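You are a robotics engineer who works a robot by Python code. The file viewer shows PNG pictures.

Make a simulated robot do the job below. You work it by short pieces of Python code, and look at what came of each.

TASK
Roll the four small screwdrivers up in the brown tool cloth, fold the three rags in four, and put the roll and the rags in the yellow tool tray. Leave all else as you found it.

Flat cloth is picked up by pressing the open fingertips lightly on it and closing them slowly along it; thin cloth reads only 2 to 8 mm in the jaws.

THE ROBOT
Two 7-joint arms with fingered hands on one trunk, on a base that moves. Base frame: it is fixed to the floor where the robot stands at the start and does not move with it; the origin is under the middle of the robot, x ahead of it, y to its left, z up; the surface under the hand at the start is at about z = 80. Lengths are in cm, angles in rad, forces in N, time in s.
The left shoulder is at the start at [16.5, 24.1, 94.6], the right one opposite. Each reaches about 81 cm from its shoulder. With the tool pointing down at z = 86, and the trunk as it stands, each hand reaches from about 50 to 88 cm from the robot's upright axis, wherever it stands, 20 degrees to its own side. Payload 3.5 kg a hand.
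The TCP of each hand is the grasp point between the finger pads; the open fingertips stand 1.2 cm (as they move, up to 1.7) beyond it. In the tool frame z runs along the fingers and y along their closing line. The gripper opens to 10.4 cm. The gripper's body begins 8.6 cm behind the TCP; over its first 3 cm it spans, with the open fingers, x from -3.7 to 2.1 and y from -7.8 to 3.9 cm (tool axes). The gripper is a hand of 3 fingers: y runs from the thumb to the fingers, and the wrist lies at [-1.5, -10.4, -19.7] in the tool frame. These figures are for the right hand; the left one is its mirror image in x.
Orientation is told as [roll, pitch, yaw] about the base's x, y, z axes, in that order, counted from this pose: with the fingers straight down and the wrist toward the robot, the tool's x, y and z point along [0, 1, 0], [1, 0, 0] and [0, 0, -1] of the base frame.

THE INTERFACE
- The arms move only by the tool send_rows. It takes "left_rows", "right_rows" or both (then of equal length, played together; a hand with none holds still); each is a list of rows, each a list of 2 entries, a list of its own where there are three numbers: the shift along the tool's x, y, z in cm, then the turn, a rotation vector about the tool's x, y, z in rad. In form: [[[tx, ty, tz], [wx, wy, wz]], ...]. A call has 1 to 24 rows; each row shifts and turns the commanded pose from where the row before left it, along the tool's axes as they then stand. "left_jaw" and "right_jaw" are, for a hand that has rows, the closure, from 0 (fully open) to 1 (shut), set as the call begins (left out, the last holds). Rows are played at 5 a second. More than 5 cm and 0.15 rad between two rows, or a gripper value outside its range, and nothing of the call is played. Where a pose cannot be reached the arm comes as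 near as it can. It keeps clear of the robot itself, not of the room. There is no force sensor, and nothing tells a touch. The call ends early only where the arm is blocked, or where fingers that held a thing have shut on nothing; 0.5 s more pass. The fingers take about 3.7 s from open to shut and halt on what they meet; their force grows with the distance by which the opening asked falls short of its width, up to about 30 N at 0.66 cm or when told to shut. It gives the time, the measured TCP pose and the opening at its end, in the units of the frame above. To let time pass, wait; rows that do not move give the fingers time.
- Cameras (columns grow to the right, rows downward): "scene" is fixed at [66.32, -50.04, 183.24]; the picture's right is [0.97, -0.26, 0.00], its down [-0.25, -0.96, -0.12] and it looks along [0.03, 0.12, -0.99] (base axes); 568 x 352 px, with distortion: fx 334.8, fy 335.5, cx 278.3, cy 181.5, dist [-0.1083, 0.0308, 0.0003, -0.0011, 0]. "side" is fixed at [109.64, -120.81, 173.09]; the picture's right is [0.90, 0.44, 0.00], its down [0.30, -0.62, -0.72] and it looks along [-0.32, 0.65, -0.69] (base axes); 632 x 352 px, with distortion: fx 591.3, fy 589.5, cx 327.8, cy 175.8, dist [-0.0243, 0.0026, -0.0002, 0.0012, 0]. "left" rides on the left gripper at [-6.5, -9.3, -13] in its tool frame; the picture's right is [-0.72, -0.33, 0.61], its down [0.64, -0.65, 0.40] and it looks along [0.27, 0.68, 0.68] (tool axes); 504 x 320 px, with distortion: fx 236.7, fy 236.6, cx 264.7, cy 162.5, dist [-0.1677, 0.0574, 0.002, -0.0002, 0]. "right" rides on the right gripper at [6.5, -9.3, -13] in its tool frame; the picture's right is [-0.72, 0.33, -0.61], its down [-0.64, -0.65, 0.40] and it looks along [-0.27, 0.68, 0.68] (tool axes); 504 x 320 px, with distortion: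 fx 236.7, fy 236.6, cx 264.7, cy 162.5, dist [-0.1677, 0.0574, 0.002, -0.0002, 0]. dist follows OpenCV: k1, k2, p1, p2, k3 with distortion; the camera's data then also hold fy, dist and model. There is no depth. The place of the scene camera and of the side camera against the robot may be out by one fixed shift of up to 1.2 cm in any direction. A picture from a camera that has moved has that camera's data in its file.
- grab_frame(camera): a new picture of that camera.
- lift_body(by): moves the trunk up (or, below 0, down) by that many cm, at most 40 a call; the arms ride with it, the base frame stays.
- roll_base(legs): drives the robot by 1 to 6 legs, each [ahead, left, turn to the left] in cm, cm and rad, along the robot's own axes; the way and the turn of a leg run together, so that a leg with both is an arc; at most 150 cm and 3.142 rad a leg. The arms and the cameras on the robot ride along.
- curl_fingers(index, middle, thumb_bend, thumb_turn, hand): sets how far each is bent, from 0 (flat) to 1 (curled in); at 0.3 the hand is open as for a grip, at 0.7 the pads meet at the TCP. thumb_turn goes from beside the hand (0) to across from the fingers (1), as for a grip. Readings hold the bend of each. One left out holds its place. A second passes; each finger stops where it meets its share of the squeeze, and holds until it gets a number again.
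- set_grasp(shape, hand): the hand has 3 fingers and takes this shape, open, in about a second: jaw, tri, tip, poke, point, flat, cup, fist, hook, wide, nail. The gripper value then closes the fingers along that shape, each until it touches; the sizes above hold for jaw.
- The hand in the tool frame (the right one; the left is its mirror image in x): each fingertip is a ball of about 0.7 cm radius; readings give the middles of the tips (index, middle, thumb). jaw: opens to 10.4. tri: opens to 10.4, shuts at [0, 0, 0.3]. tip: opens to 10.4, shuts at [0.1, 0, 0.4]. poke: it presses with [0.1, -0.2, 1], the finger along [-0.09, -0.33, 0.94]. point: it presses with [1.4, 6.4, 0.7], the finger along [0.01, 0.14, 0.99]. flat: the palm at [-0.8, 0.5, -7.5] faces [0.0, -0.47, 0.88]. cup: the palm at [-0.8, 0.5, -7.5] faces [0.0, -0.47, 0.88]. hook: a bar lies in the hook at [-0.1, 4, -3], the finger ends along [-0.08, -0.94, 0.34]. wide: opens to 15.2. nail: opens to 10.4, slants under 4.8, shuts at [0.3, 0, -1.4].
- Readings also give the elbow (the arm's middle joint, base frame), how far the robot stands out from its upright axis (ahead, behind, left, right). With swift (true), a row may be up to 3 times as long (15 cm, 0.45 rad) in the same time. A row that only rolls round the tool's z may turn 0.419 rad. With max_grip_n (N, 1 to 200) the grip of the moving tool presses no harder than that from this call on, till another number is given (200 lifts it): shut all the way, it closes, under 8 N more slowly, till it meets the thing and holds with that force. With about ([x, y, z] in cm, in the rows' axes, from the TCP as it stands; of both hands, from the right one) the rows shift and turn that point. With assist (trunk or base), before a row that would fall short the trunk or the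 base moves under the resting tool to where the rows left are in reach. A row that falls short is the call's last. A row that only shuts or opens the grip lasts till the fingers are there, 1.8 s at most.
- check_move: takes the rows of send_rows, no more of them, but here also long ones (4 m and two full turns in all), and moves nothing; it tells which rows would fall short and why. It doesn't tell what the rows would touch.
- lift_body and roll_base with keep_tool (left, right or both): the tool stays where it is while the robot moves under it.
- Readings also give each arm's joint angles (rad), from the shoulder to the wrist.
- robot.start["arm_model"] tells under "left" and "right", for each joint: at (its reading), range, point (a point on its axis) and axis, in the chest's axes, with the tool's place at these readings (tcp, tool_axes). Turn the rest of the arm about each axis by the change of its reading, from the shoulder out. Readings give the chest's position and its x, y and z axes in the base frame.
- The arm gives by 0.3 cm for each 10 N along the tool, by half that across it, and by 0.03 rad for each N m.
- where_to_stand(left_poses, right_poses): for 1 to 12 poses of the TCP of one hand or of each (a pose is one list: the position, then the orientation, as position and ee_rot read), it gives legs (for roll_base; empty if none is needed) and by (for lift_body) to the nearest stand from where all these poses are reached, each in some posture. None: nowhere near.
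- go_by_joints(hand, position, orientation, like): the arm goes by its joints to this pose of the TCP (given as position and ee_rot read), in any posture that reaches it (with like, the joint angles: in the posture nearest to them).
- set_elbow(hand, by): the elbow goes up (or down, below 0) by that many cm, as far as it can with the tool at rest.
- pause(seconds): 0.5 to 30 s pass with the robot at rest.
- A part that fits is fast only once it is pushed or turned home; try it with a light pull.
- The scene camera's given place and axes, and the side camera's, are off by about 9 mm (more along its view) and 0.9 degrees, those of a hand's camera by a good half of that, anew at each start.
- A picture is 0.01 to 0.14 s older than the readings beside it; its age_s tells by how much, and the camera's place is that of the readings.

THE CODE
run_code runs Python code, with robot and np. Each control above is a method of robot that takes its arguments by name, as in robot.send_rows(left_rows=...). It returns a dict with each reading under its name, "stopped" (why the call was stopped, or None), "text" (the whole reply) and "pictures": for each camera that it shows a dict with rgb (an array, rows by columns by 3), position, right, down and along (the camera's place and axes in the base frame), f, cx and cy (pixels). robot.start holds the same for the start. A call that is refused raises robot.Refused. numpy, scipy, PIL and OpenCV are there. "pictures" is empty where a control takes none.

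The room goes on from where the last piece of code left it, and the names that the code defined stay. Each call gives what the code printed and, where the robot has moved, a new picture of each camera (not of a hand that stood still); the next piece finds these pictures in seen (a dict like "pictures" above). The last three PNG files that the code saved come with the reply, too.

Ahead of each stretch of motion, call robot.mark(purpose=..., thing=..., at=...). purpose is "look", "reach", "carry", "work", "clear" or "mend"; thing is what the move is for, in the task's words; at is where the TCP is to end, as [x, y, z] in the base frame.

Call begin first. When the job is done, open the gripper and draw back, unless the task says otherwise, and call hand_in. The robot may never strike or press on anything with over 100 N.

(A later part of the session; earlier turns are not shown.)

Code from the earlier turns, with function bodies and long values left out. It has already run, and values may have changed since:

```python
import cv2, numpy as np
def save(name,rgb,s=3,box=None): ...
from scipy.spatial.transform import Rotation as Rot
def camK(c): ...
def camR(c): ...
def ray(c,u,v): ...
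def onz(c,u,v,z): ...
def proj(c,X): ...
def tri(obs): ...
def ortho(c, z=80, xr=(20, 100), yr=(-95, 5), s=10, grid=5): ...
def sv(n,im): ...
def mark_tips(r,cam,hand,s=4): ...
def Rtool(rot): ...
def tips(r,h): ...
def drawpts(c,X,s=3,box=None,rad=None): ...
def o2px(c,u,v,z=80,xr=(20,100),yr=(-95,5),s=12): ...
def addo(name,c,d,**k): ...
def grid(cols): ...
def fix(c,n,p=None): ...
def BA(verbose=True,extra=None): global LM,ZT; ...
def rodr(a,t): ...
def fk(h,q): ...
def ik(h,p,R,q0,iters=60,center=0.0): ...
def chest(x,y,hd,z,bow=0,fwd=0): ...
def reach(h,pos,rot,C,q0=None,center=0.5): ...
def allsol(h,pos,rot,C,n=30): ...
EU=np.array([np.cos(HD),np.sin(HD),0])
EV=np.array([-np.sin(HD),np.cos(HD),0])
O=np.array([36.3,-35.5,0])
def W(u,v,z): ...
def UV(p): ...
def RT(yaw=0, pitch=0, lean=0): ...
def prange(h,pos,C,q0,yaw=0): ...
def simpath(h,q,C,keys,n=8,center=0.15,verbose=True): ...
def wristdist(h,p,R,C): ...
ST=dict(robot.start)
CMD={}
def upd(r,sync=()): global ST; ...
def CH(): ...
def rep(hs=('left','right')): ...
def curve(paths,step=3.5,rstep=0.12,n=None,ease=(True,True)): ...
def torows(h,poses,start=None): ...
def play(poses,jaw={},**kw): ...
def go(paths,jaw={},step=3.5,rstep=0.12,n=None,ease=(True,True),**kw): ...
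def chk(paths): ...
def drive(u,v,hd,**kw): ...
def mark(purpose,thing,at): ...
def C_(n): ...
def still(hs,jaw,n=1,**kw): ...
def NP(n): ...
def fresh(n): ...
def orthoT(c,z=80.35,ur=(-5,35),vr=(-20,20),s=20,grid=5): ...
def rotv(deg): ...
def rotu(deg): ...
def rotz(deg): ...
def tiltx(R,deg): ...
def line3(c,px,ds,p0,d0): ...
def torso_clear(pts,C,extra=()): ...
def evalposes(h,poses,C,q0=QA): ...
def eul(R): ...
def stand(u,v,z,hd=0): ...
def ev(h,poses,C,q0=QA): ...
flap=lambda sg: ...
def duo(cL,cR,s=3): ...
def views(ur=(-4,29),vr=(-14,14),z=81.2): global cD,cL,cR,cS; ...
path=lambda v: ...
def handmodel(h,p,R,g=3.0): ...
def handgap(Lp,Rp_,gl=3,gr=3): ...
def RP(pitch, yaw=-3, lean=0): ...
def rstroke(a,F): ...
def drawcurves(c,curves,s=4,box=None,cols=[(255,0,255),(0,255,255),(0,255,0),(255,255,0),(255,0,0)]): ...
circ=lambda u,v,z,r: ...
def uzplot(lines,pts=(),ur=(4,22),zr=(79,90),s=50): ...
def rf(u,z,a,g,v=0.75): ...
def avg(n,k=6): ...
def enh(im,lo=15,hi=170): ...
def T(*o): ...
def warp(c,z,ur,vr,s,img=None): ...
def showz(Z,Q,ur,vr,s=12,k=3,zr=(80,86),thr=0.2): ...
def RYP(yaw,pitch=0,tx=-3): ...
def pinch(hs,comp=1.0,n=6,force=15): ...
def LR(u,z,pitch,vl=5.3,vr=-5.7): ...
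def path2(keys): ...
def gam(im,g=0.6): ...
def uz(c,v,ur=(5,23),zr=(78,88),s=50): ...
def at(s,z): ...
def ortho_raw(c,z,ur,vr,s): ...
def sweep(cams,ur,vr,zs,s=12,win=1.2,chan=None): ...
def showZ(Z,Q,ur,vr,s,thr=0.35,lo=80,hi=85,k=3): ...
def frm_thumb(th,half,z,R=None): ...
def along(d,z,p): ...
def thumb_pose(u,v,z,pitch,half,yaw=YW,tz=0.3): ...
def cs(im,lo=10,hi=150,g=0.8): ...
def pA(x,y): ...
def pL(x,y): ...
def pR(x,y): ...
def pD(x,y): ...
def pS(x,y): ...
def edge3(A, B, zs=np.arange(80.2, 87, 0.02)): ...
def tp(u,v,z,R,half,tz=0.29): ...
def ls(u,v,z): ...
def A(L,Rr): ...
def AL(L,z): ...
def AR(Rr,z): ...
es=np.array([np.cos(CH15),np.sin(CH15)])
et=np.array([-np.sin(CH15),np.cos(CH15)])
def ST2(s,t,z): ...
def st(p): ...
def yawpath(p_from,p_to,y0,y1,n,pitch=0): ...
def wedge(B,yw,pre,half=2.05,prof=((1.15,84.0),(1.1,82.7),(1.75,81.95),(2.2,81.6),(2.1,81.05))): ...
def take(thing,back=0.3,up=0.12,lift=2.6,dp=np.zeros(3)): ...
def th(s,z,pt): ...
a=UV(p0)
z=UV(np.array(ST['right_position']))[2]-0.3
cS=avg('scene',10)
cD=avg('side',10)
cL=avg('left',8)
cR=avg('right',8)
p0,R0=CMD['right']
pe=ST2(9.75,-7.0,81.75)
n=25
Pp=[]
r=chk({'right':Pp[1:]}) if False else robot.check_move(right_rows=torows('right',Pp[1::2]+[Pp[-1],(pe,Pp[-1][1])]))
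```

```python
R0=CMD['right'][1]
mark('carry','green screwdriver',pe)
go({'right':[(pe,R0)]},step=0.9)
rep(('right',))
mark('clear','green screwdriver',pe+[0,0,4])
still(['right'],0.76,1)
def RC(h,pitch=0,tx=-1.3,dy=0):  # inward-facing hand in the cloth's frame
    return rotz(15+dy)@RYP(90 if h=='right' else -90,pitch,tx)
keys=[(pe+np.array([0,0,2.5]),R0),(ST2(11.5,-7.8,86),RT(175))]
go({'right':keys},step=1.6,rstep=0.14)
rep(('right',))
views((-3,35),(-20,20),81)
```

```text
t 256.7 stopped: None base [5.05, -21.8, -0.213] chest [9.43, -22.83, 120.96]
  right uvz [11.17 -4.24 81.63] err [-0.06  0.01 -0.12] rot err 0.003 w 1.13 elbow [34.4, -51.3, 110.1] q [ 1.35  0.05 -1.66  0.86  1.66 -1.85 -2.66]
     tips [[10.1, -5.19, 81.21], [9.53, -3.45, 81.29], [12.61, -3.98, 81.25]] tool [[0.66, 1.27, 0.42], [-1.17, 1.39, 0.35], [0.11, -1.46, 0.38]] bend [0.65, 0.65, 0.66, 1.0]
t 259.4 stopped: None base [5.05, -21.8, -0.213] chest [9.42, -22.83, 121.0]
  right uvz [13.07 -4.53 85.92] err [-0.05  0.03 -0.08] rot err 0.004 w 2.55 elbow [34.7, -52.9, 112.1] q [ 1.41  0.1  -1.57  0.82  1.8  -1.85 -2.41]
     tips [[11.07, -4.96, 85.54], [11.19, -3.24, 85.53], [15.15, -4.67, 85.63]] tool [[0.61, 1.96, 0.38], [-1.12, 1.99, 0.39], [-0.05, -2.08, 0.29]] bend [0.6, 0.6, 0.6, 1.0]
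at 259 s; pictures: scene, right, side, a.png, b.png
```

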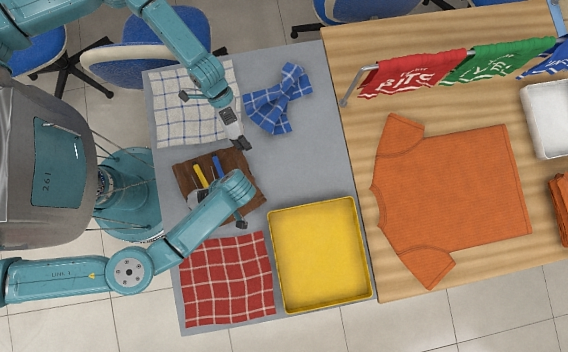

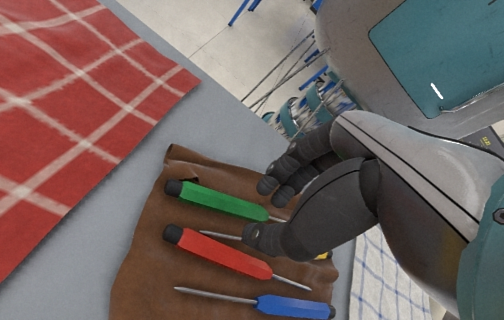

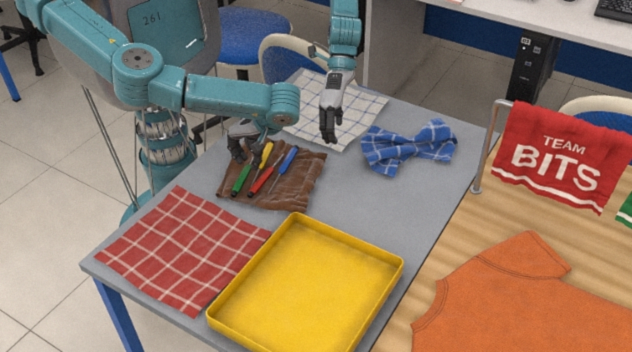

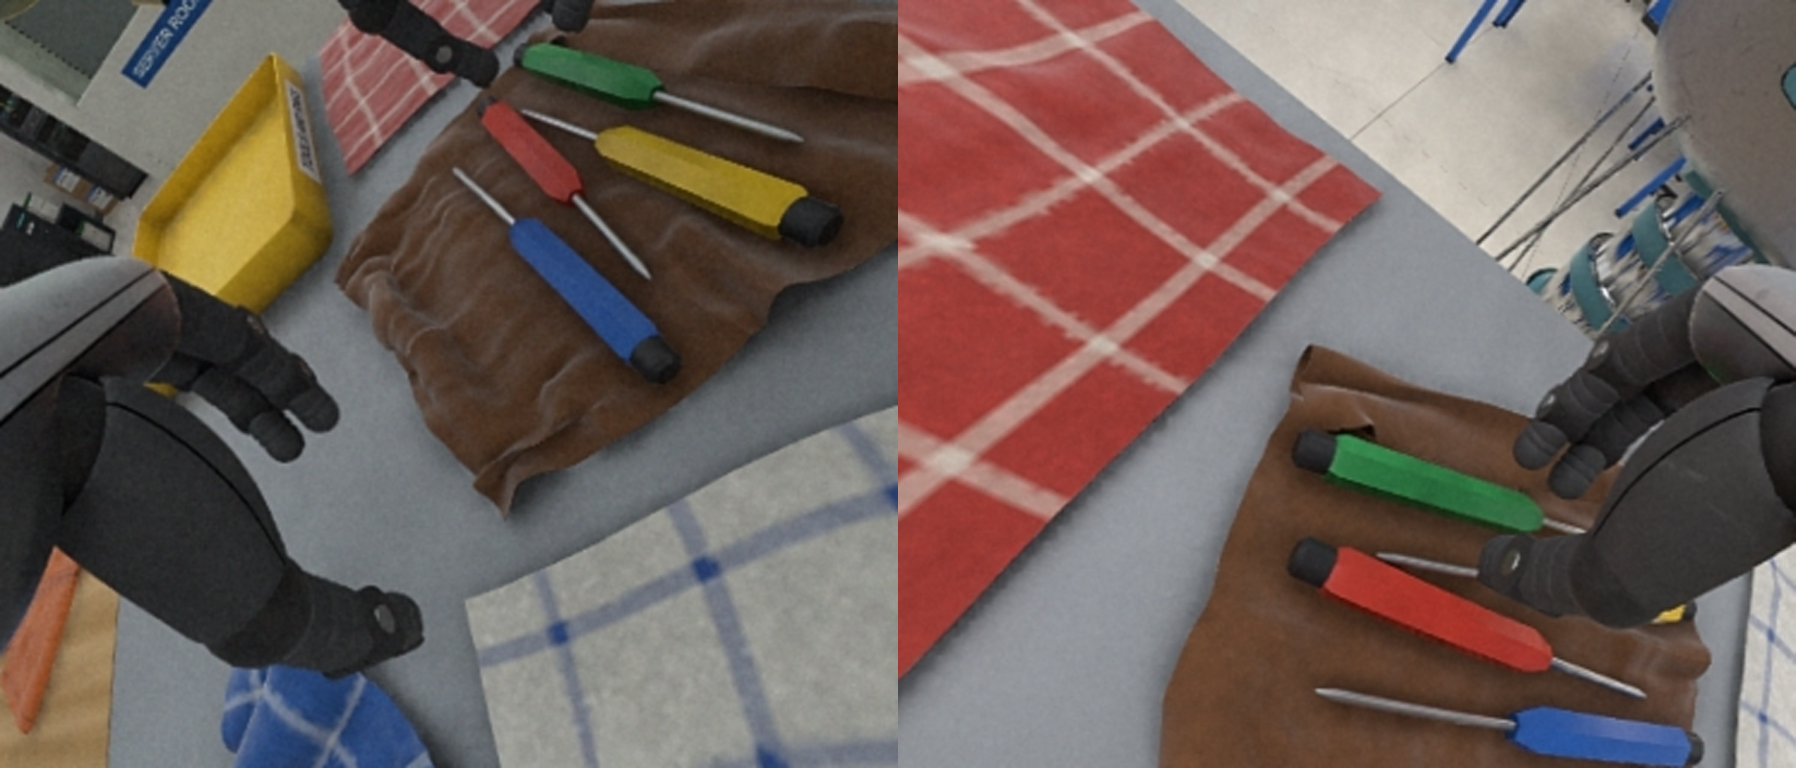

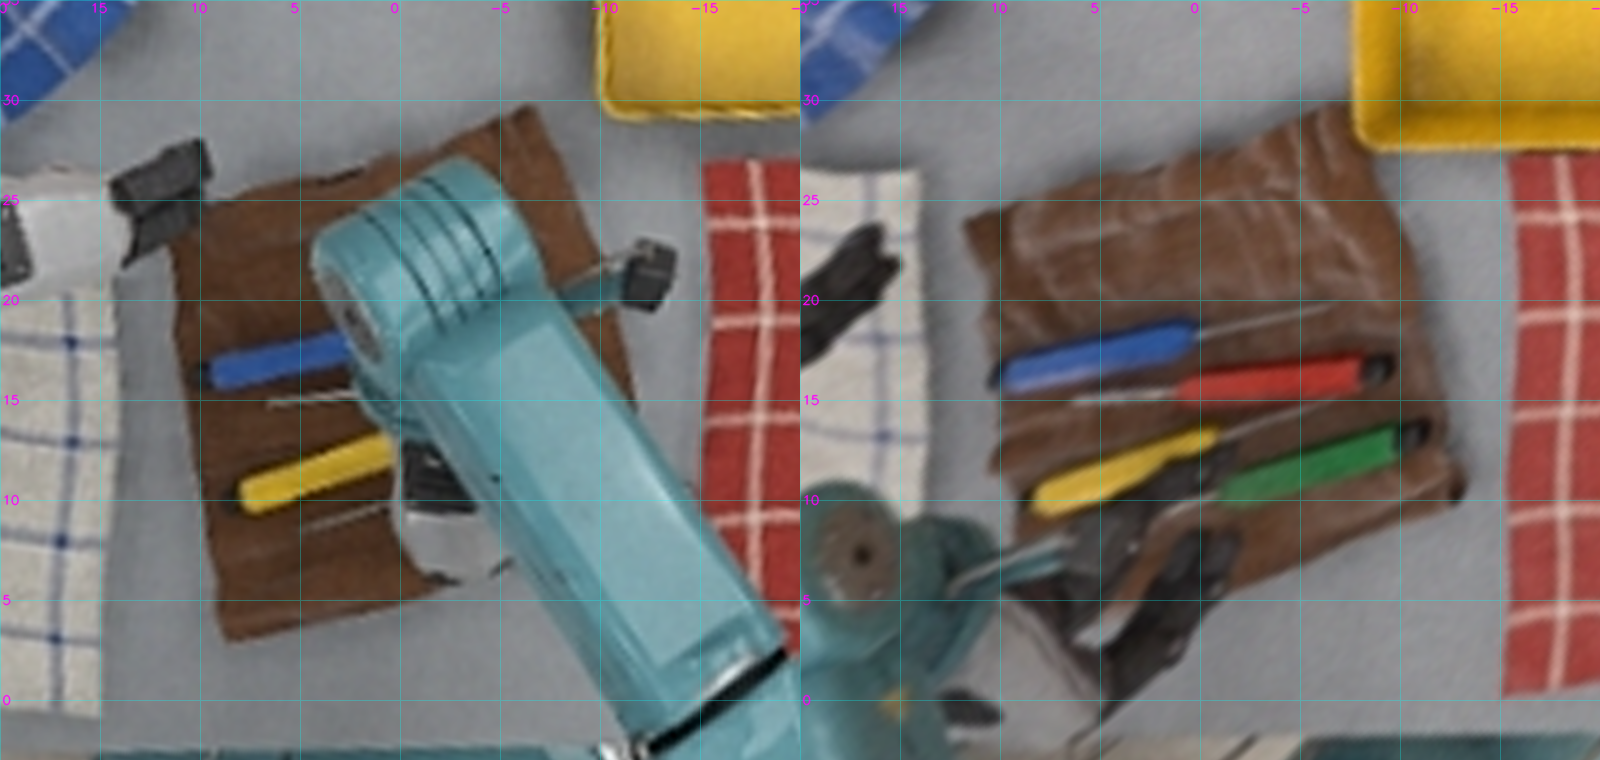

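```python
import io,contextlib
def Q(f,*a):
    with contextlib.redirect_stdout(io.StringIO()): X=f(*a)
    return st(X).round(2)
print('green neck',Q(A,(657,95),(1543,521)),'butt',Q(AR,(1296,449),81.15),'tip',Q(AL,(803,140),81.15))
print('yellow neck',Q(AL,(598,138),81.15),'tip',Q(A,(522,112),(1378,555)),'butt',Q(AL,(826,226),81.15))
print('red neck',Q(A,(577,199),(1550,660)),'tip',Q(A,(650,278),(1646,695)),'butt',Q(AR,(1294,556),81.05))
print('blue neck',Q(A,(514,222),(1513,724)),'tip',Q(A,(454,168),(1315,692)),'butt',Q(AL,(662,366),81.15))
def orthoS(c,z,sr=(0,30),tr=(-18,10),s=26):
    Wd=int((tr[1]-tr[0])*s);H=int((sr[1]-sr[0])*s)
    Tt,Ss=np.meshgrid(tr[1]-(np.arange(Wd)+.5)/s,sr[1]-(np.arange(H)+.5)/s)
    U=Ss*es[0]+Tt*et[0];V=Ss*es[1]+Tt*et[1]
    X=O+U[...,None]*EU+V[...,None]*EV+np.array([0,0,z]);uv=proj(c,X).astype(np.float32)
    im=np.ascontiguousarray(gam(cv2.remap(c['rgb'],uv[...,0],uv[...,1],cv2.INTER_CUBIC)));ov=im.copy()
    us=range(int(np.ceil(sr[0]/2))*2,int(sr[1])+1,2);vs=range(int(np.ceil(tr[0]/2))*2,int(tr[1])+1,2)
    for u in us: cv2.line(ov,(0,int((sr[1]-u)*s)),(Wd,int((sr[1]-u)*s)),(0,255,255),1)
    for v in vs: cv2.line(ov,(int((tr[1]-v)*s),0),(int((tr[1]-v)*s),H),(0,255,255),1)
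    im=cv2.addWeighted(ov,.25,im,.75,0)
    for u in us: cv2.putText(im,str(u),(2,int((sr[1]-u)*s)+4),0,.42,(255,0,255),1,cv2.LINE_AA)
    for v in vs: cv2.putText(im,str(v),(int((tr[1]-v)*s)-10,12),0,.42,(255,0,255),1,cv2.LINE_AA)
    return im
def vS(z=80.8,sr=(0,30),tr=(-18,10),s=26,k=4):
    global cL,cR,cS,cD
    cS=avg('scene',k);cD=avg('side',k);cL=avg('left',k);cR=avg('right',k)
    sv('a.png',np.hstack([cv2.resize(cL['rgb'][:,130:],None,fx=2.4,fy=2.4,interpolation=cv2.INTER_CUBIC),cv2.resize(cR['rgb'][:,:374],None,fx=2.4,fy=2.4,interpolation=cv2.INTER_CUBIC)]))
    sv('b.png',np.hstack([orthoS(c,z,sr,tr,s) for c in (cS,cD)]))
    sv('c.png',np.hstack([orthoS(c,z,sr,tr,s) for c in (cL,cR)]))
vS()
```

```text
green neck [ 9.64 -3.71 81.13] butt [ 10.12 -14.23  81.15] tip [ 9.43  2.95 81.15]
yellow neck [12.4  -4.51 81.15] tip [ 12.75 -10.51  80.86] butt [11.61  5.82 81.15]
red neck [15.1  -2.91 81.06] tip [15.96  2.6  81.02] butt [ 13.53 -13.33  81.05]
blue neck [17.53 -4.6  81.27] tip [ 17.24 -11.69  80.89] butt [18.    5.6  81.15]
at 259 s; pictures: a.png, b.png, c.png
```

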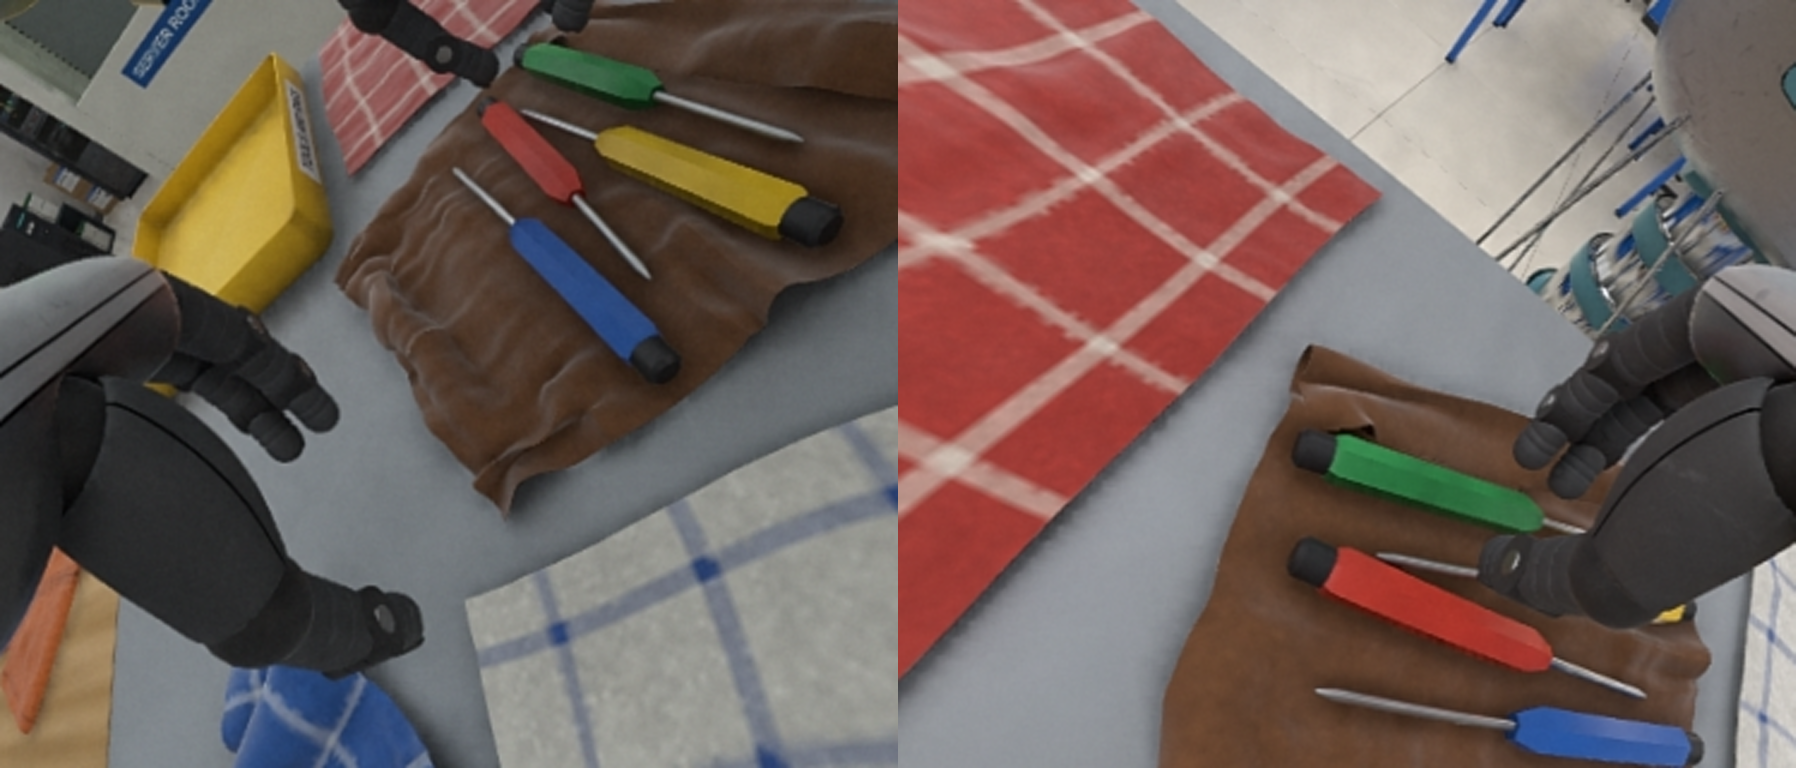

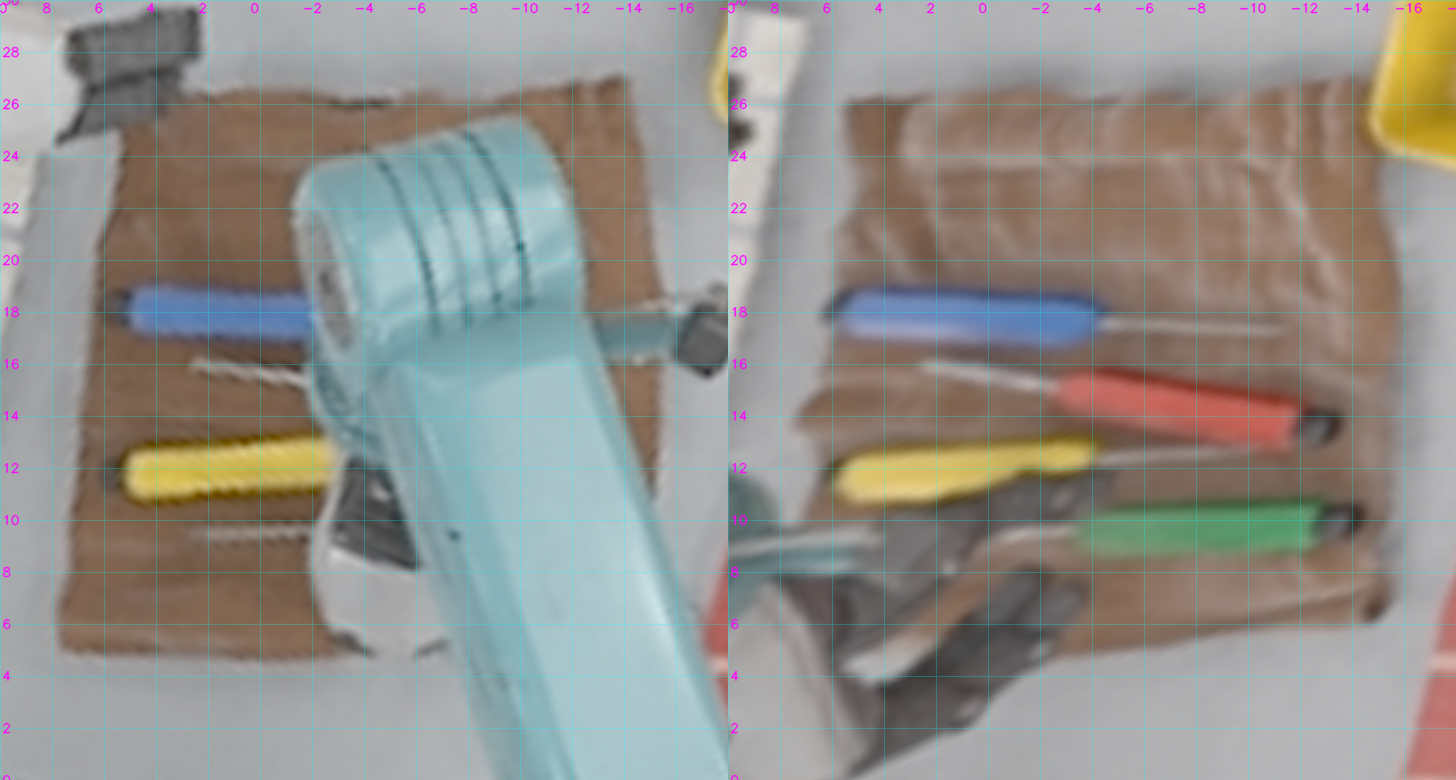

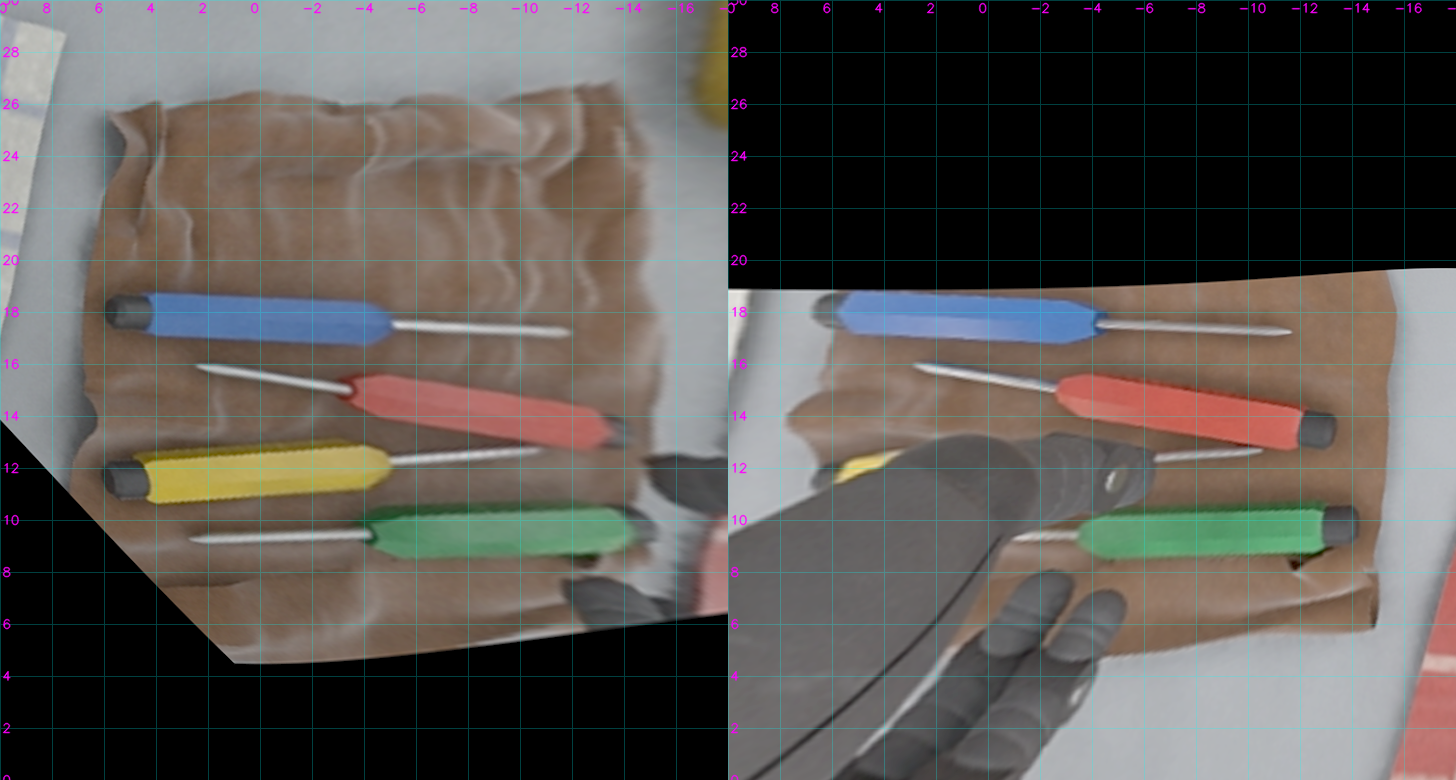

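```python
def axs(deg): v=W(*es,0)-W(0,0,0);return Rot.from_rotvec(v*np.radians(deg)).as_matrix()
def axt(deg): v=W(*et,0)-W(0,0,0);return Rot.from_rotvec(v*np.radians(deg)).as_matrix()
RL=axs(14)@axt(14)@RC('left',0,0)
mid=np.array([1.1,2.15,0.42])
def ml(s,t,z): return (ST2(s,t,z)-RL@mid,RL)
k=ml(15.95,3.3,81.05)
for nm,b in (('idx',[-0.6,2.15,.4]),('mid',mid),('th',[0,-2.15,.3])): print(nm,st(k[0]+RL@np.array(b)).round(2))
KL=[ml(16.6,4.6,84.2),ml(16.1,4.3,81.6),ml(16.05,4.0,81.08)]
KR=[(ST2(15,-9,86.5),RT(140)),(ST2(19.3,-9.6,85.5),RC('right',0,0,4)),(ST2(20.2,-9.6,84.3),RC('right',0,0))]
P=curve({'left':KL,'right':KR},step=2.5,rstep=0.13);print(len(P['left']),min(handgap(a,b,4,3)[0] for a,b in zip(P['left'],P['right'])))
r=chk(P)
if 'every row' in r['text']:
    mark('reach','red screwdriver',KL[-1][0])
    play(P,{'left':0.72,'right':0.72})
    rep()
    vS()
```

```text
idx [14.31  3.2  81.47]
mid [15.95  3.3  81.05]
th [14.91  7.38 82.46]
12 3.9
every row is in reach
left fingertips at the last pose, as now bent (base frame): [[50.2, -30.7, 81.0], [51.8, -30.4, 80.6], [49.5, -23.4, 82.8]]
right fingertips at the last pose, as now bent (base frame): [[56.8, -39.6, 83.8], [58.5, -39.3, 83.9], [58.1, -43.6, 84.0]]
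t 262.1 stopped: None base [5.05, -21.8, -0.213] chest [9.43, -22.82, 120.96]
  left uvz [13.08  9.67 82.22] err [ 0.04  0.04 -0.03] rot err 0.006 w 3.04 elbow [45.9, 3.3, 114.6] q [ 1.51  0.39 -1.9   1.43  1.78 -0.78 -0.18]
     tips [[12.92, 7.58, 81.47], [14.51, 8.13, 81.09], [12.46, 11.78, 82.55]] tool [[-0.61, 2.09, 0.42], [1.11, 2.07, 0.4], [0.01, -2.22, 0.21]] bend [0.59, 0.59, 0.58, 1.0]
  right uvz [21.86 -4.01 84.26] err [-0.13  0.04 -0.04] rot err 0.004 w 2.9 elbow [34.0, -54.3, 110.9] q [ 1.35  0.14 -1.38  0.56  1.93 -1.38 -1.68]
     tips [[20.67, -2.02, 83.84], [22.3, -1.57, 83.91], [22.51, -6.23, 83.97]] tool [[0.65, 2.23, 0.42], [-1.05, 2.25, 0.35], [-0.06, -2.31, 0.29]] bend [0.59, 0.59, 0.59, 1.0]
at 262 s; pictures: scene, right, left, side, a.png, b.png, c.png
```

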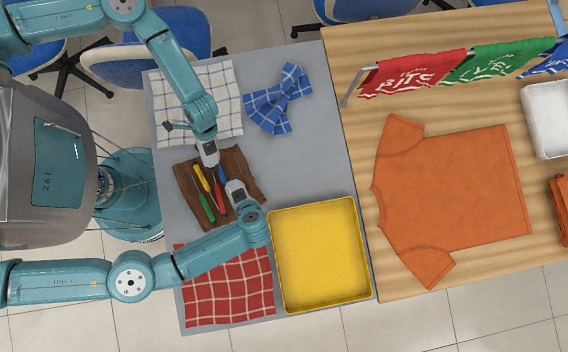

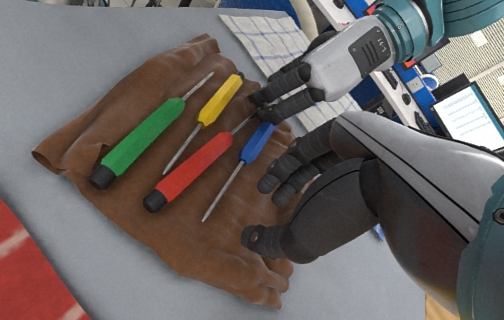

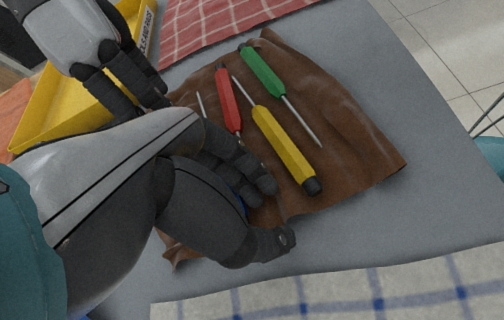

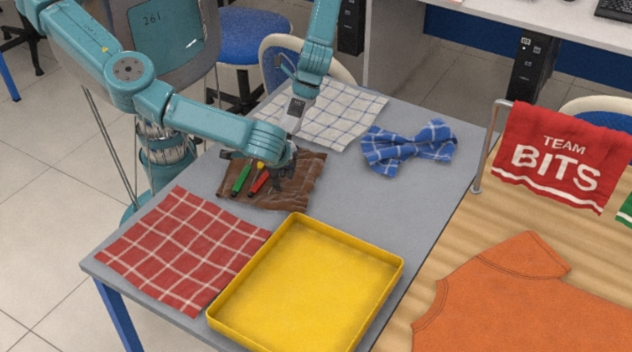

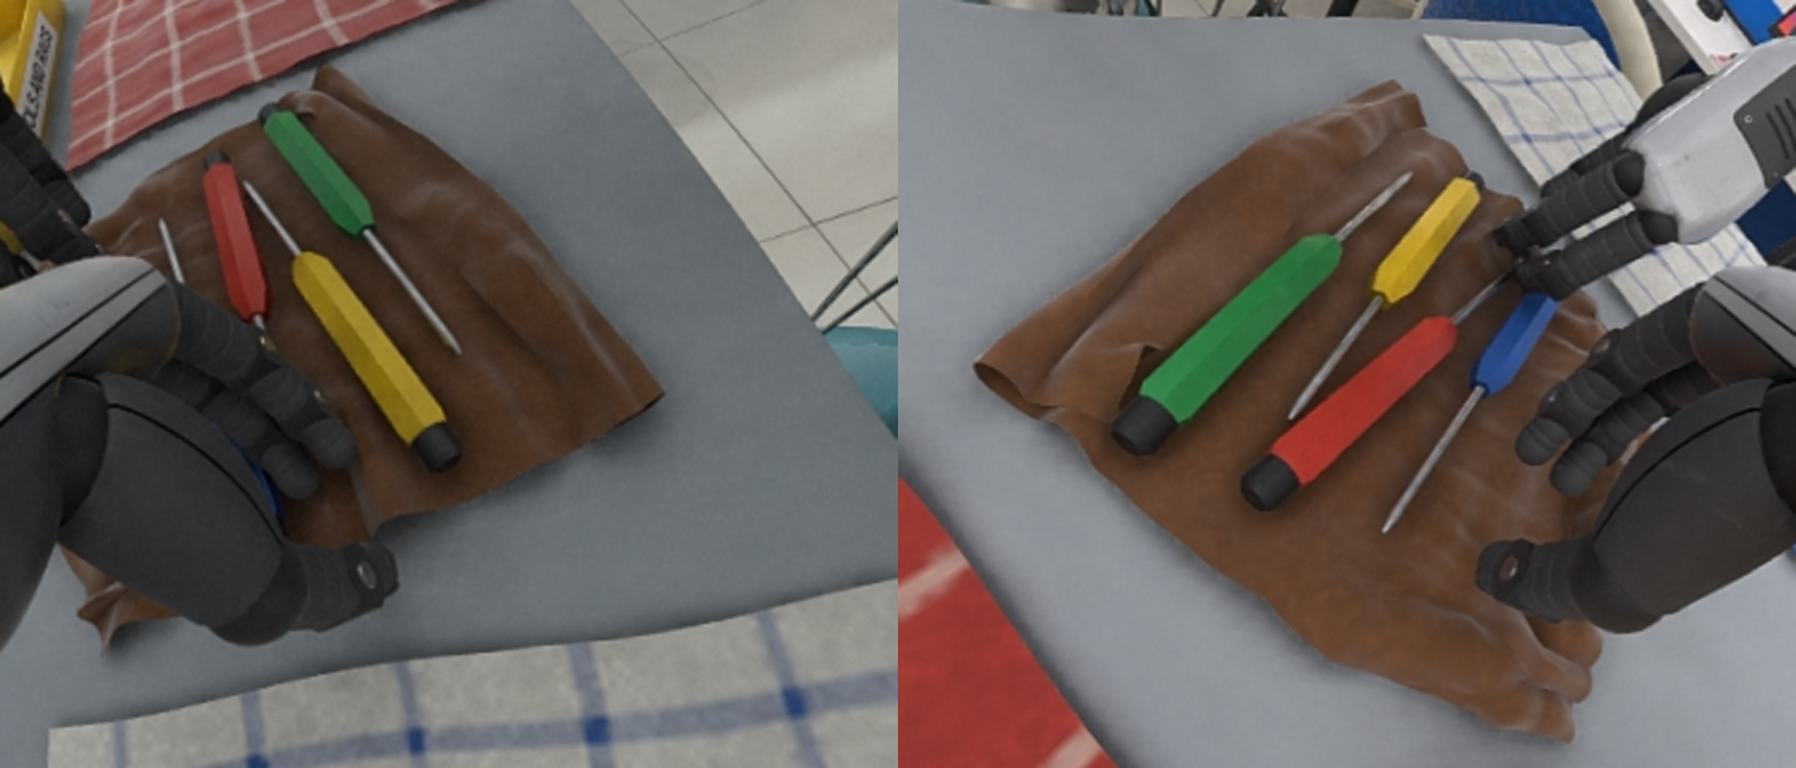

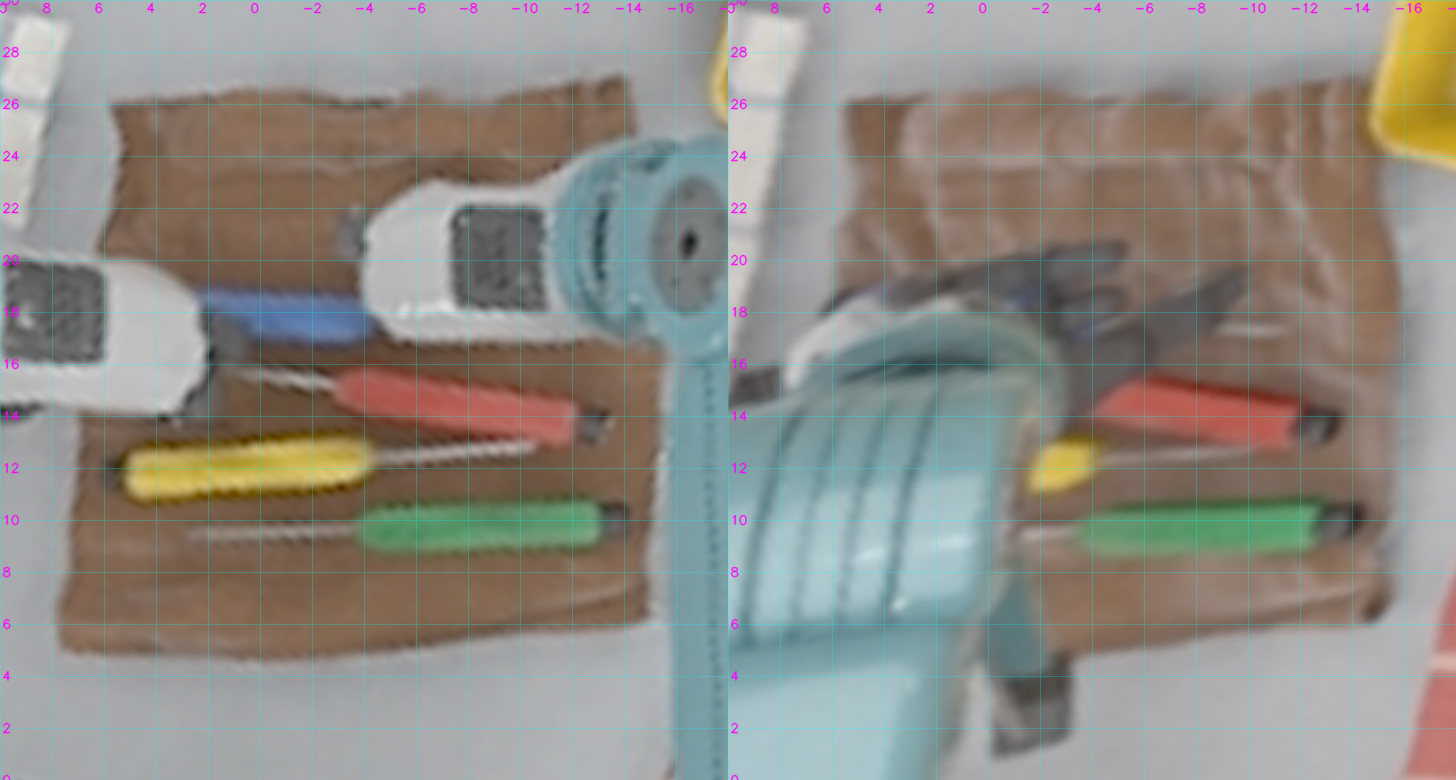

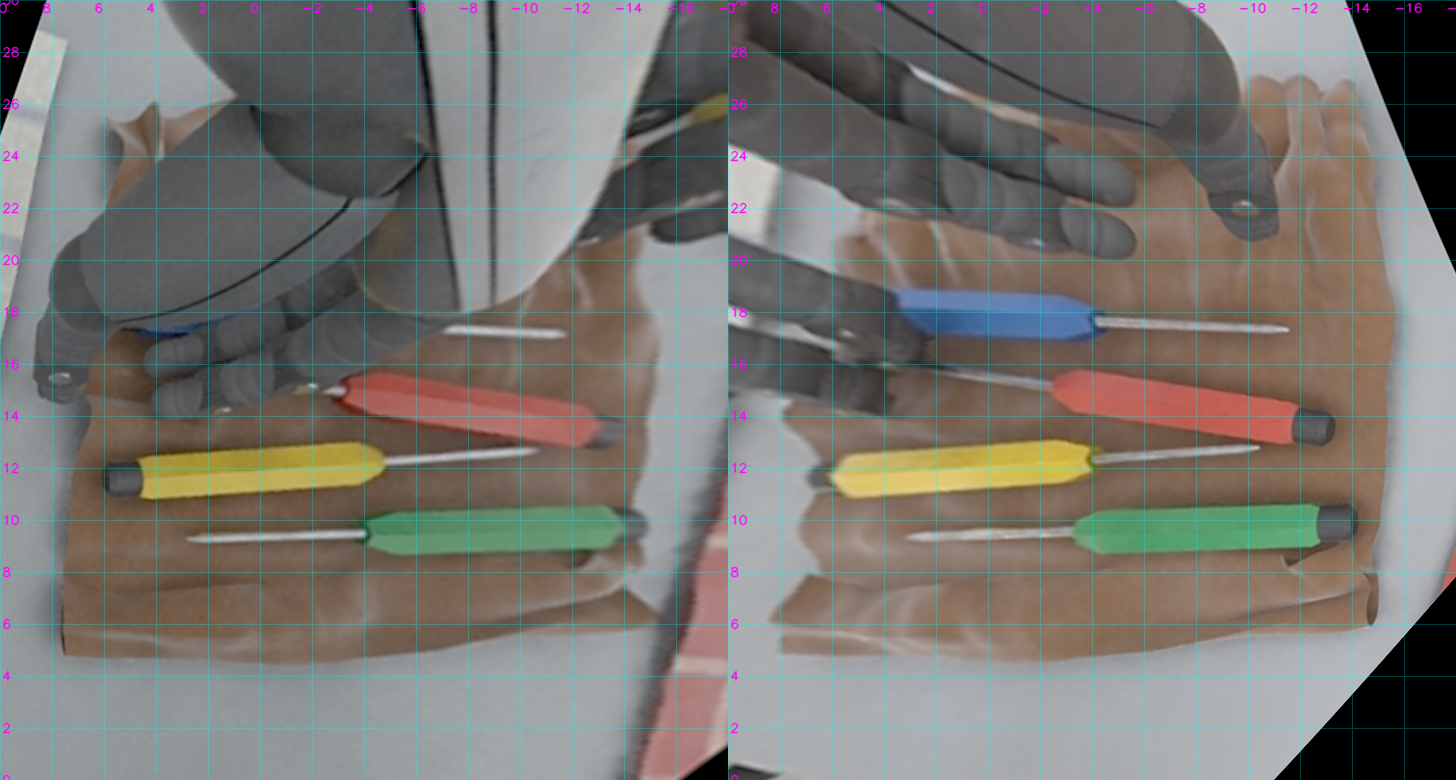

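```python
mark('work','red screwdriver',ml(15.85,2.3,81.05)[0])
go({'left':[ml(15.85,2.3,81.05)]},step=0.55)
KL=[ml(15.85,2.9,81.6),ml(16.6,2.6,83.6),(ST2(20.0,1.6,84.2),RC('left',0,0)),(ST2(20.9,1.5,81.75),RC('left',0,0))]
pr,Rr=CMD['right']
KR=[(pr,Rr),(pr+[0,0,-0.2],Rr),(ST2(20.0,-9.8,83.3),Rr),(ST2(19.8,-9.8,81.6),Rr)]
P=curve({'left':KL,'right':KR},step=1.7,rstep=0.13);print(len(P['left']),min(handgap(a,b,3,3)[0] for a,b in zip(P['left'],P['right'])))
r=chk(P)
if 'every row' in r['text']:
    mark('reach','screwdrivers',KL[-1][0])
    play(P)
    rep()
    vS()
```

```text
9 1.1
every row is in reach
left fingertips at the last pose, as now bent (base frame): [[56.5, -32.6, 81.3], [58.2, -32.3, 81.3], [56.4, -28.2, 81.5]]
right fingertips at the last pose, as now bent (base frame): [[56.5, -39.7, 81.2], [58.1, -39.4, 81.2], [57.9, -44.0, 81.3]]
t 265.9 stopped: None base [5.05, -21.8, -0.213] chest [9.43, -22.82, 120.99]
  left uvz [19.87  6.97 81.72] err [ 0.08  0.1  -0.03] rot err 0.004 w 3.04 elbow [45.7, 3.1, 113.4] q [ 1.47  0.39 -1.89  1.36  1.63 -0.5  -0.29]
     tips [[19.83, 4.79, 81.3], [21.48, 5.26, 81.32], [19.3, 9.11, 81.51]] tool [[-0.61, 2.09, 0.42], [1.11, 2.07, 0.4], [0.01, -2.22, 0.21]] bend [0.59, 0.59, 0.58, 1.0]
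  right uvz [21.59 -4.35 81.55] err [-0.07 -0.   -0.05] rot err 0.003 w 2.9 elbow [34.1, -52.4, 109.9] q [ 1.31  0.08 -1.37  0.41  1.92 -1.37 -1.78]
     tips [[20.39, -2.36, 81.13], [22.03, -1.91, 81.2], [22.24, -6.57, 81.26]] tool [[0.65, 2.23, 0.42], [-1.05, 2.25, 0.35], [-0.06, -2.31, 0.29]] bend [0.59, 0.59, 0.59, 1.0]
at 266 s; pictures: scene, right, left, side, a.png, b.png, c.png
```

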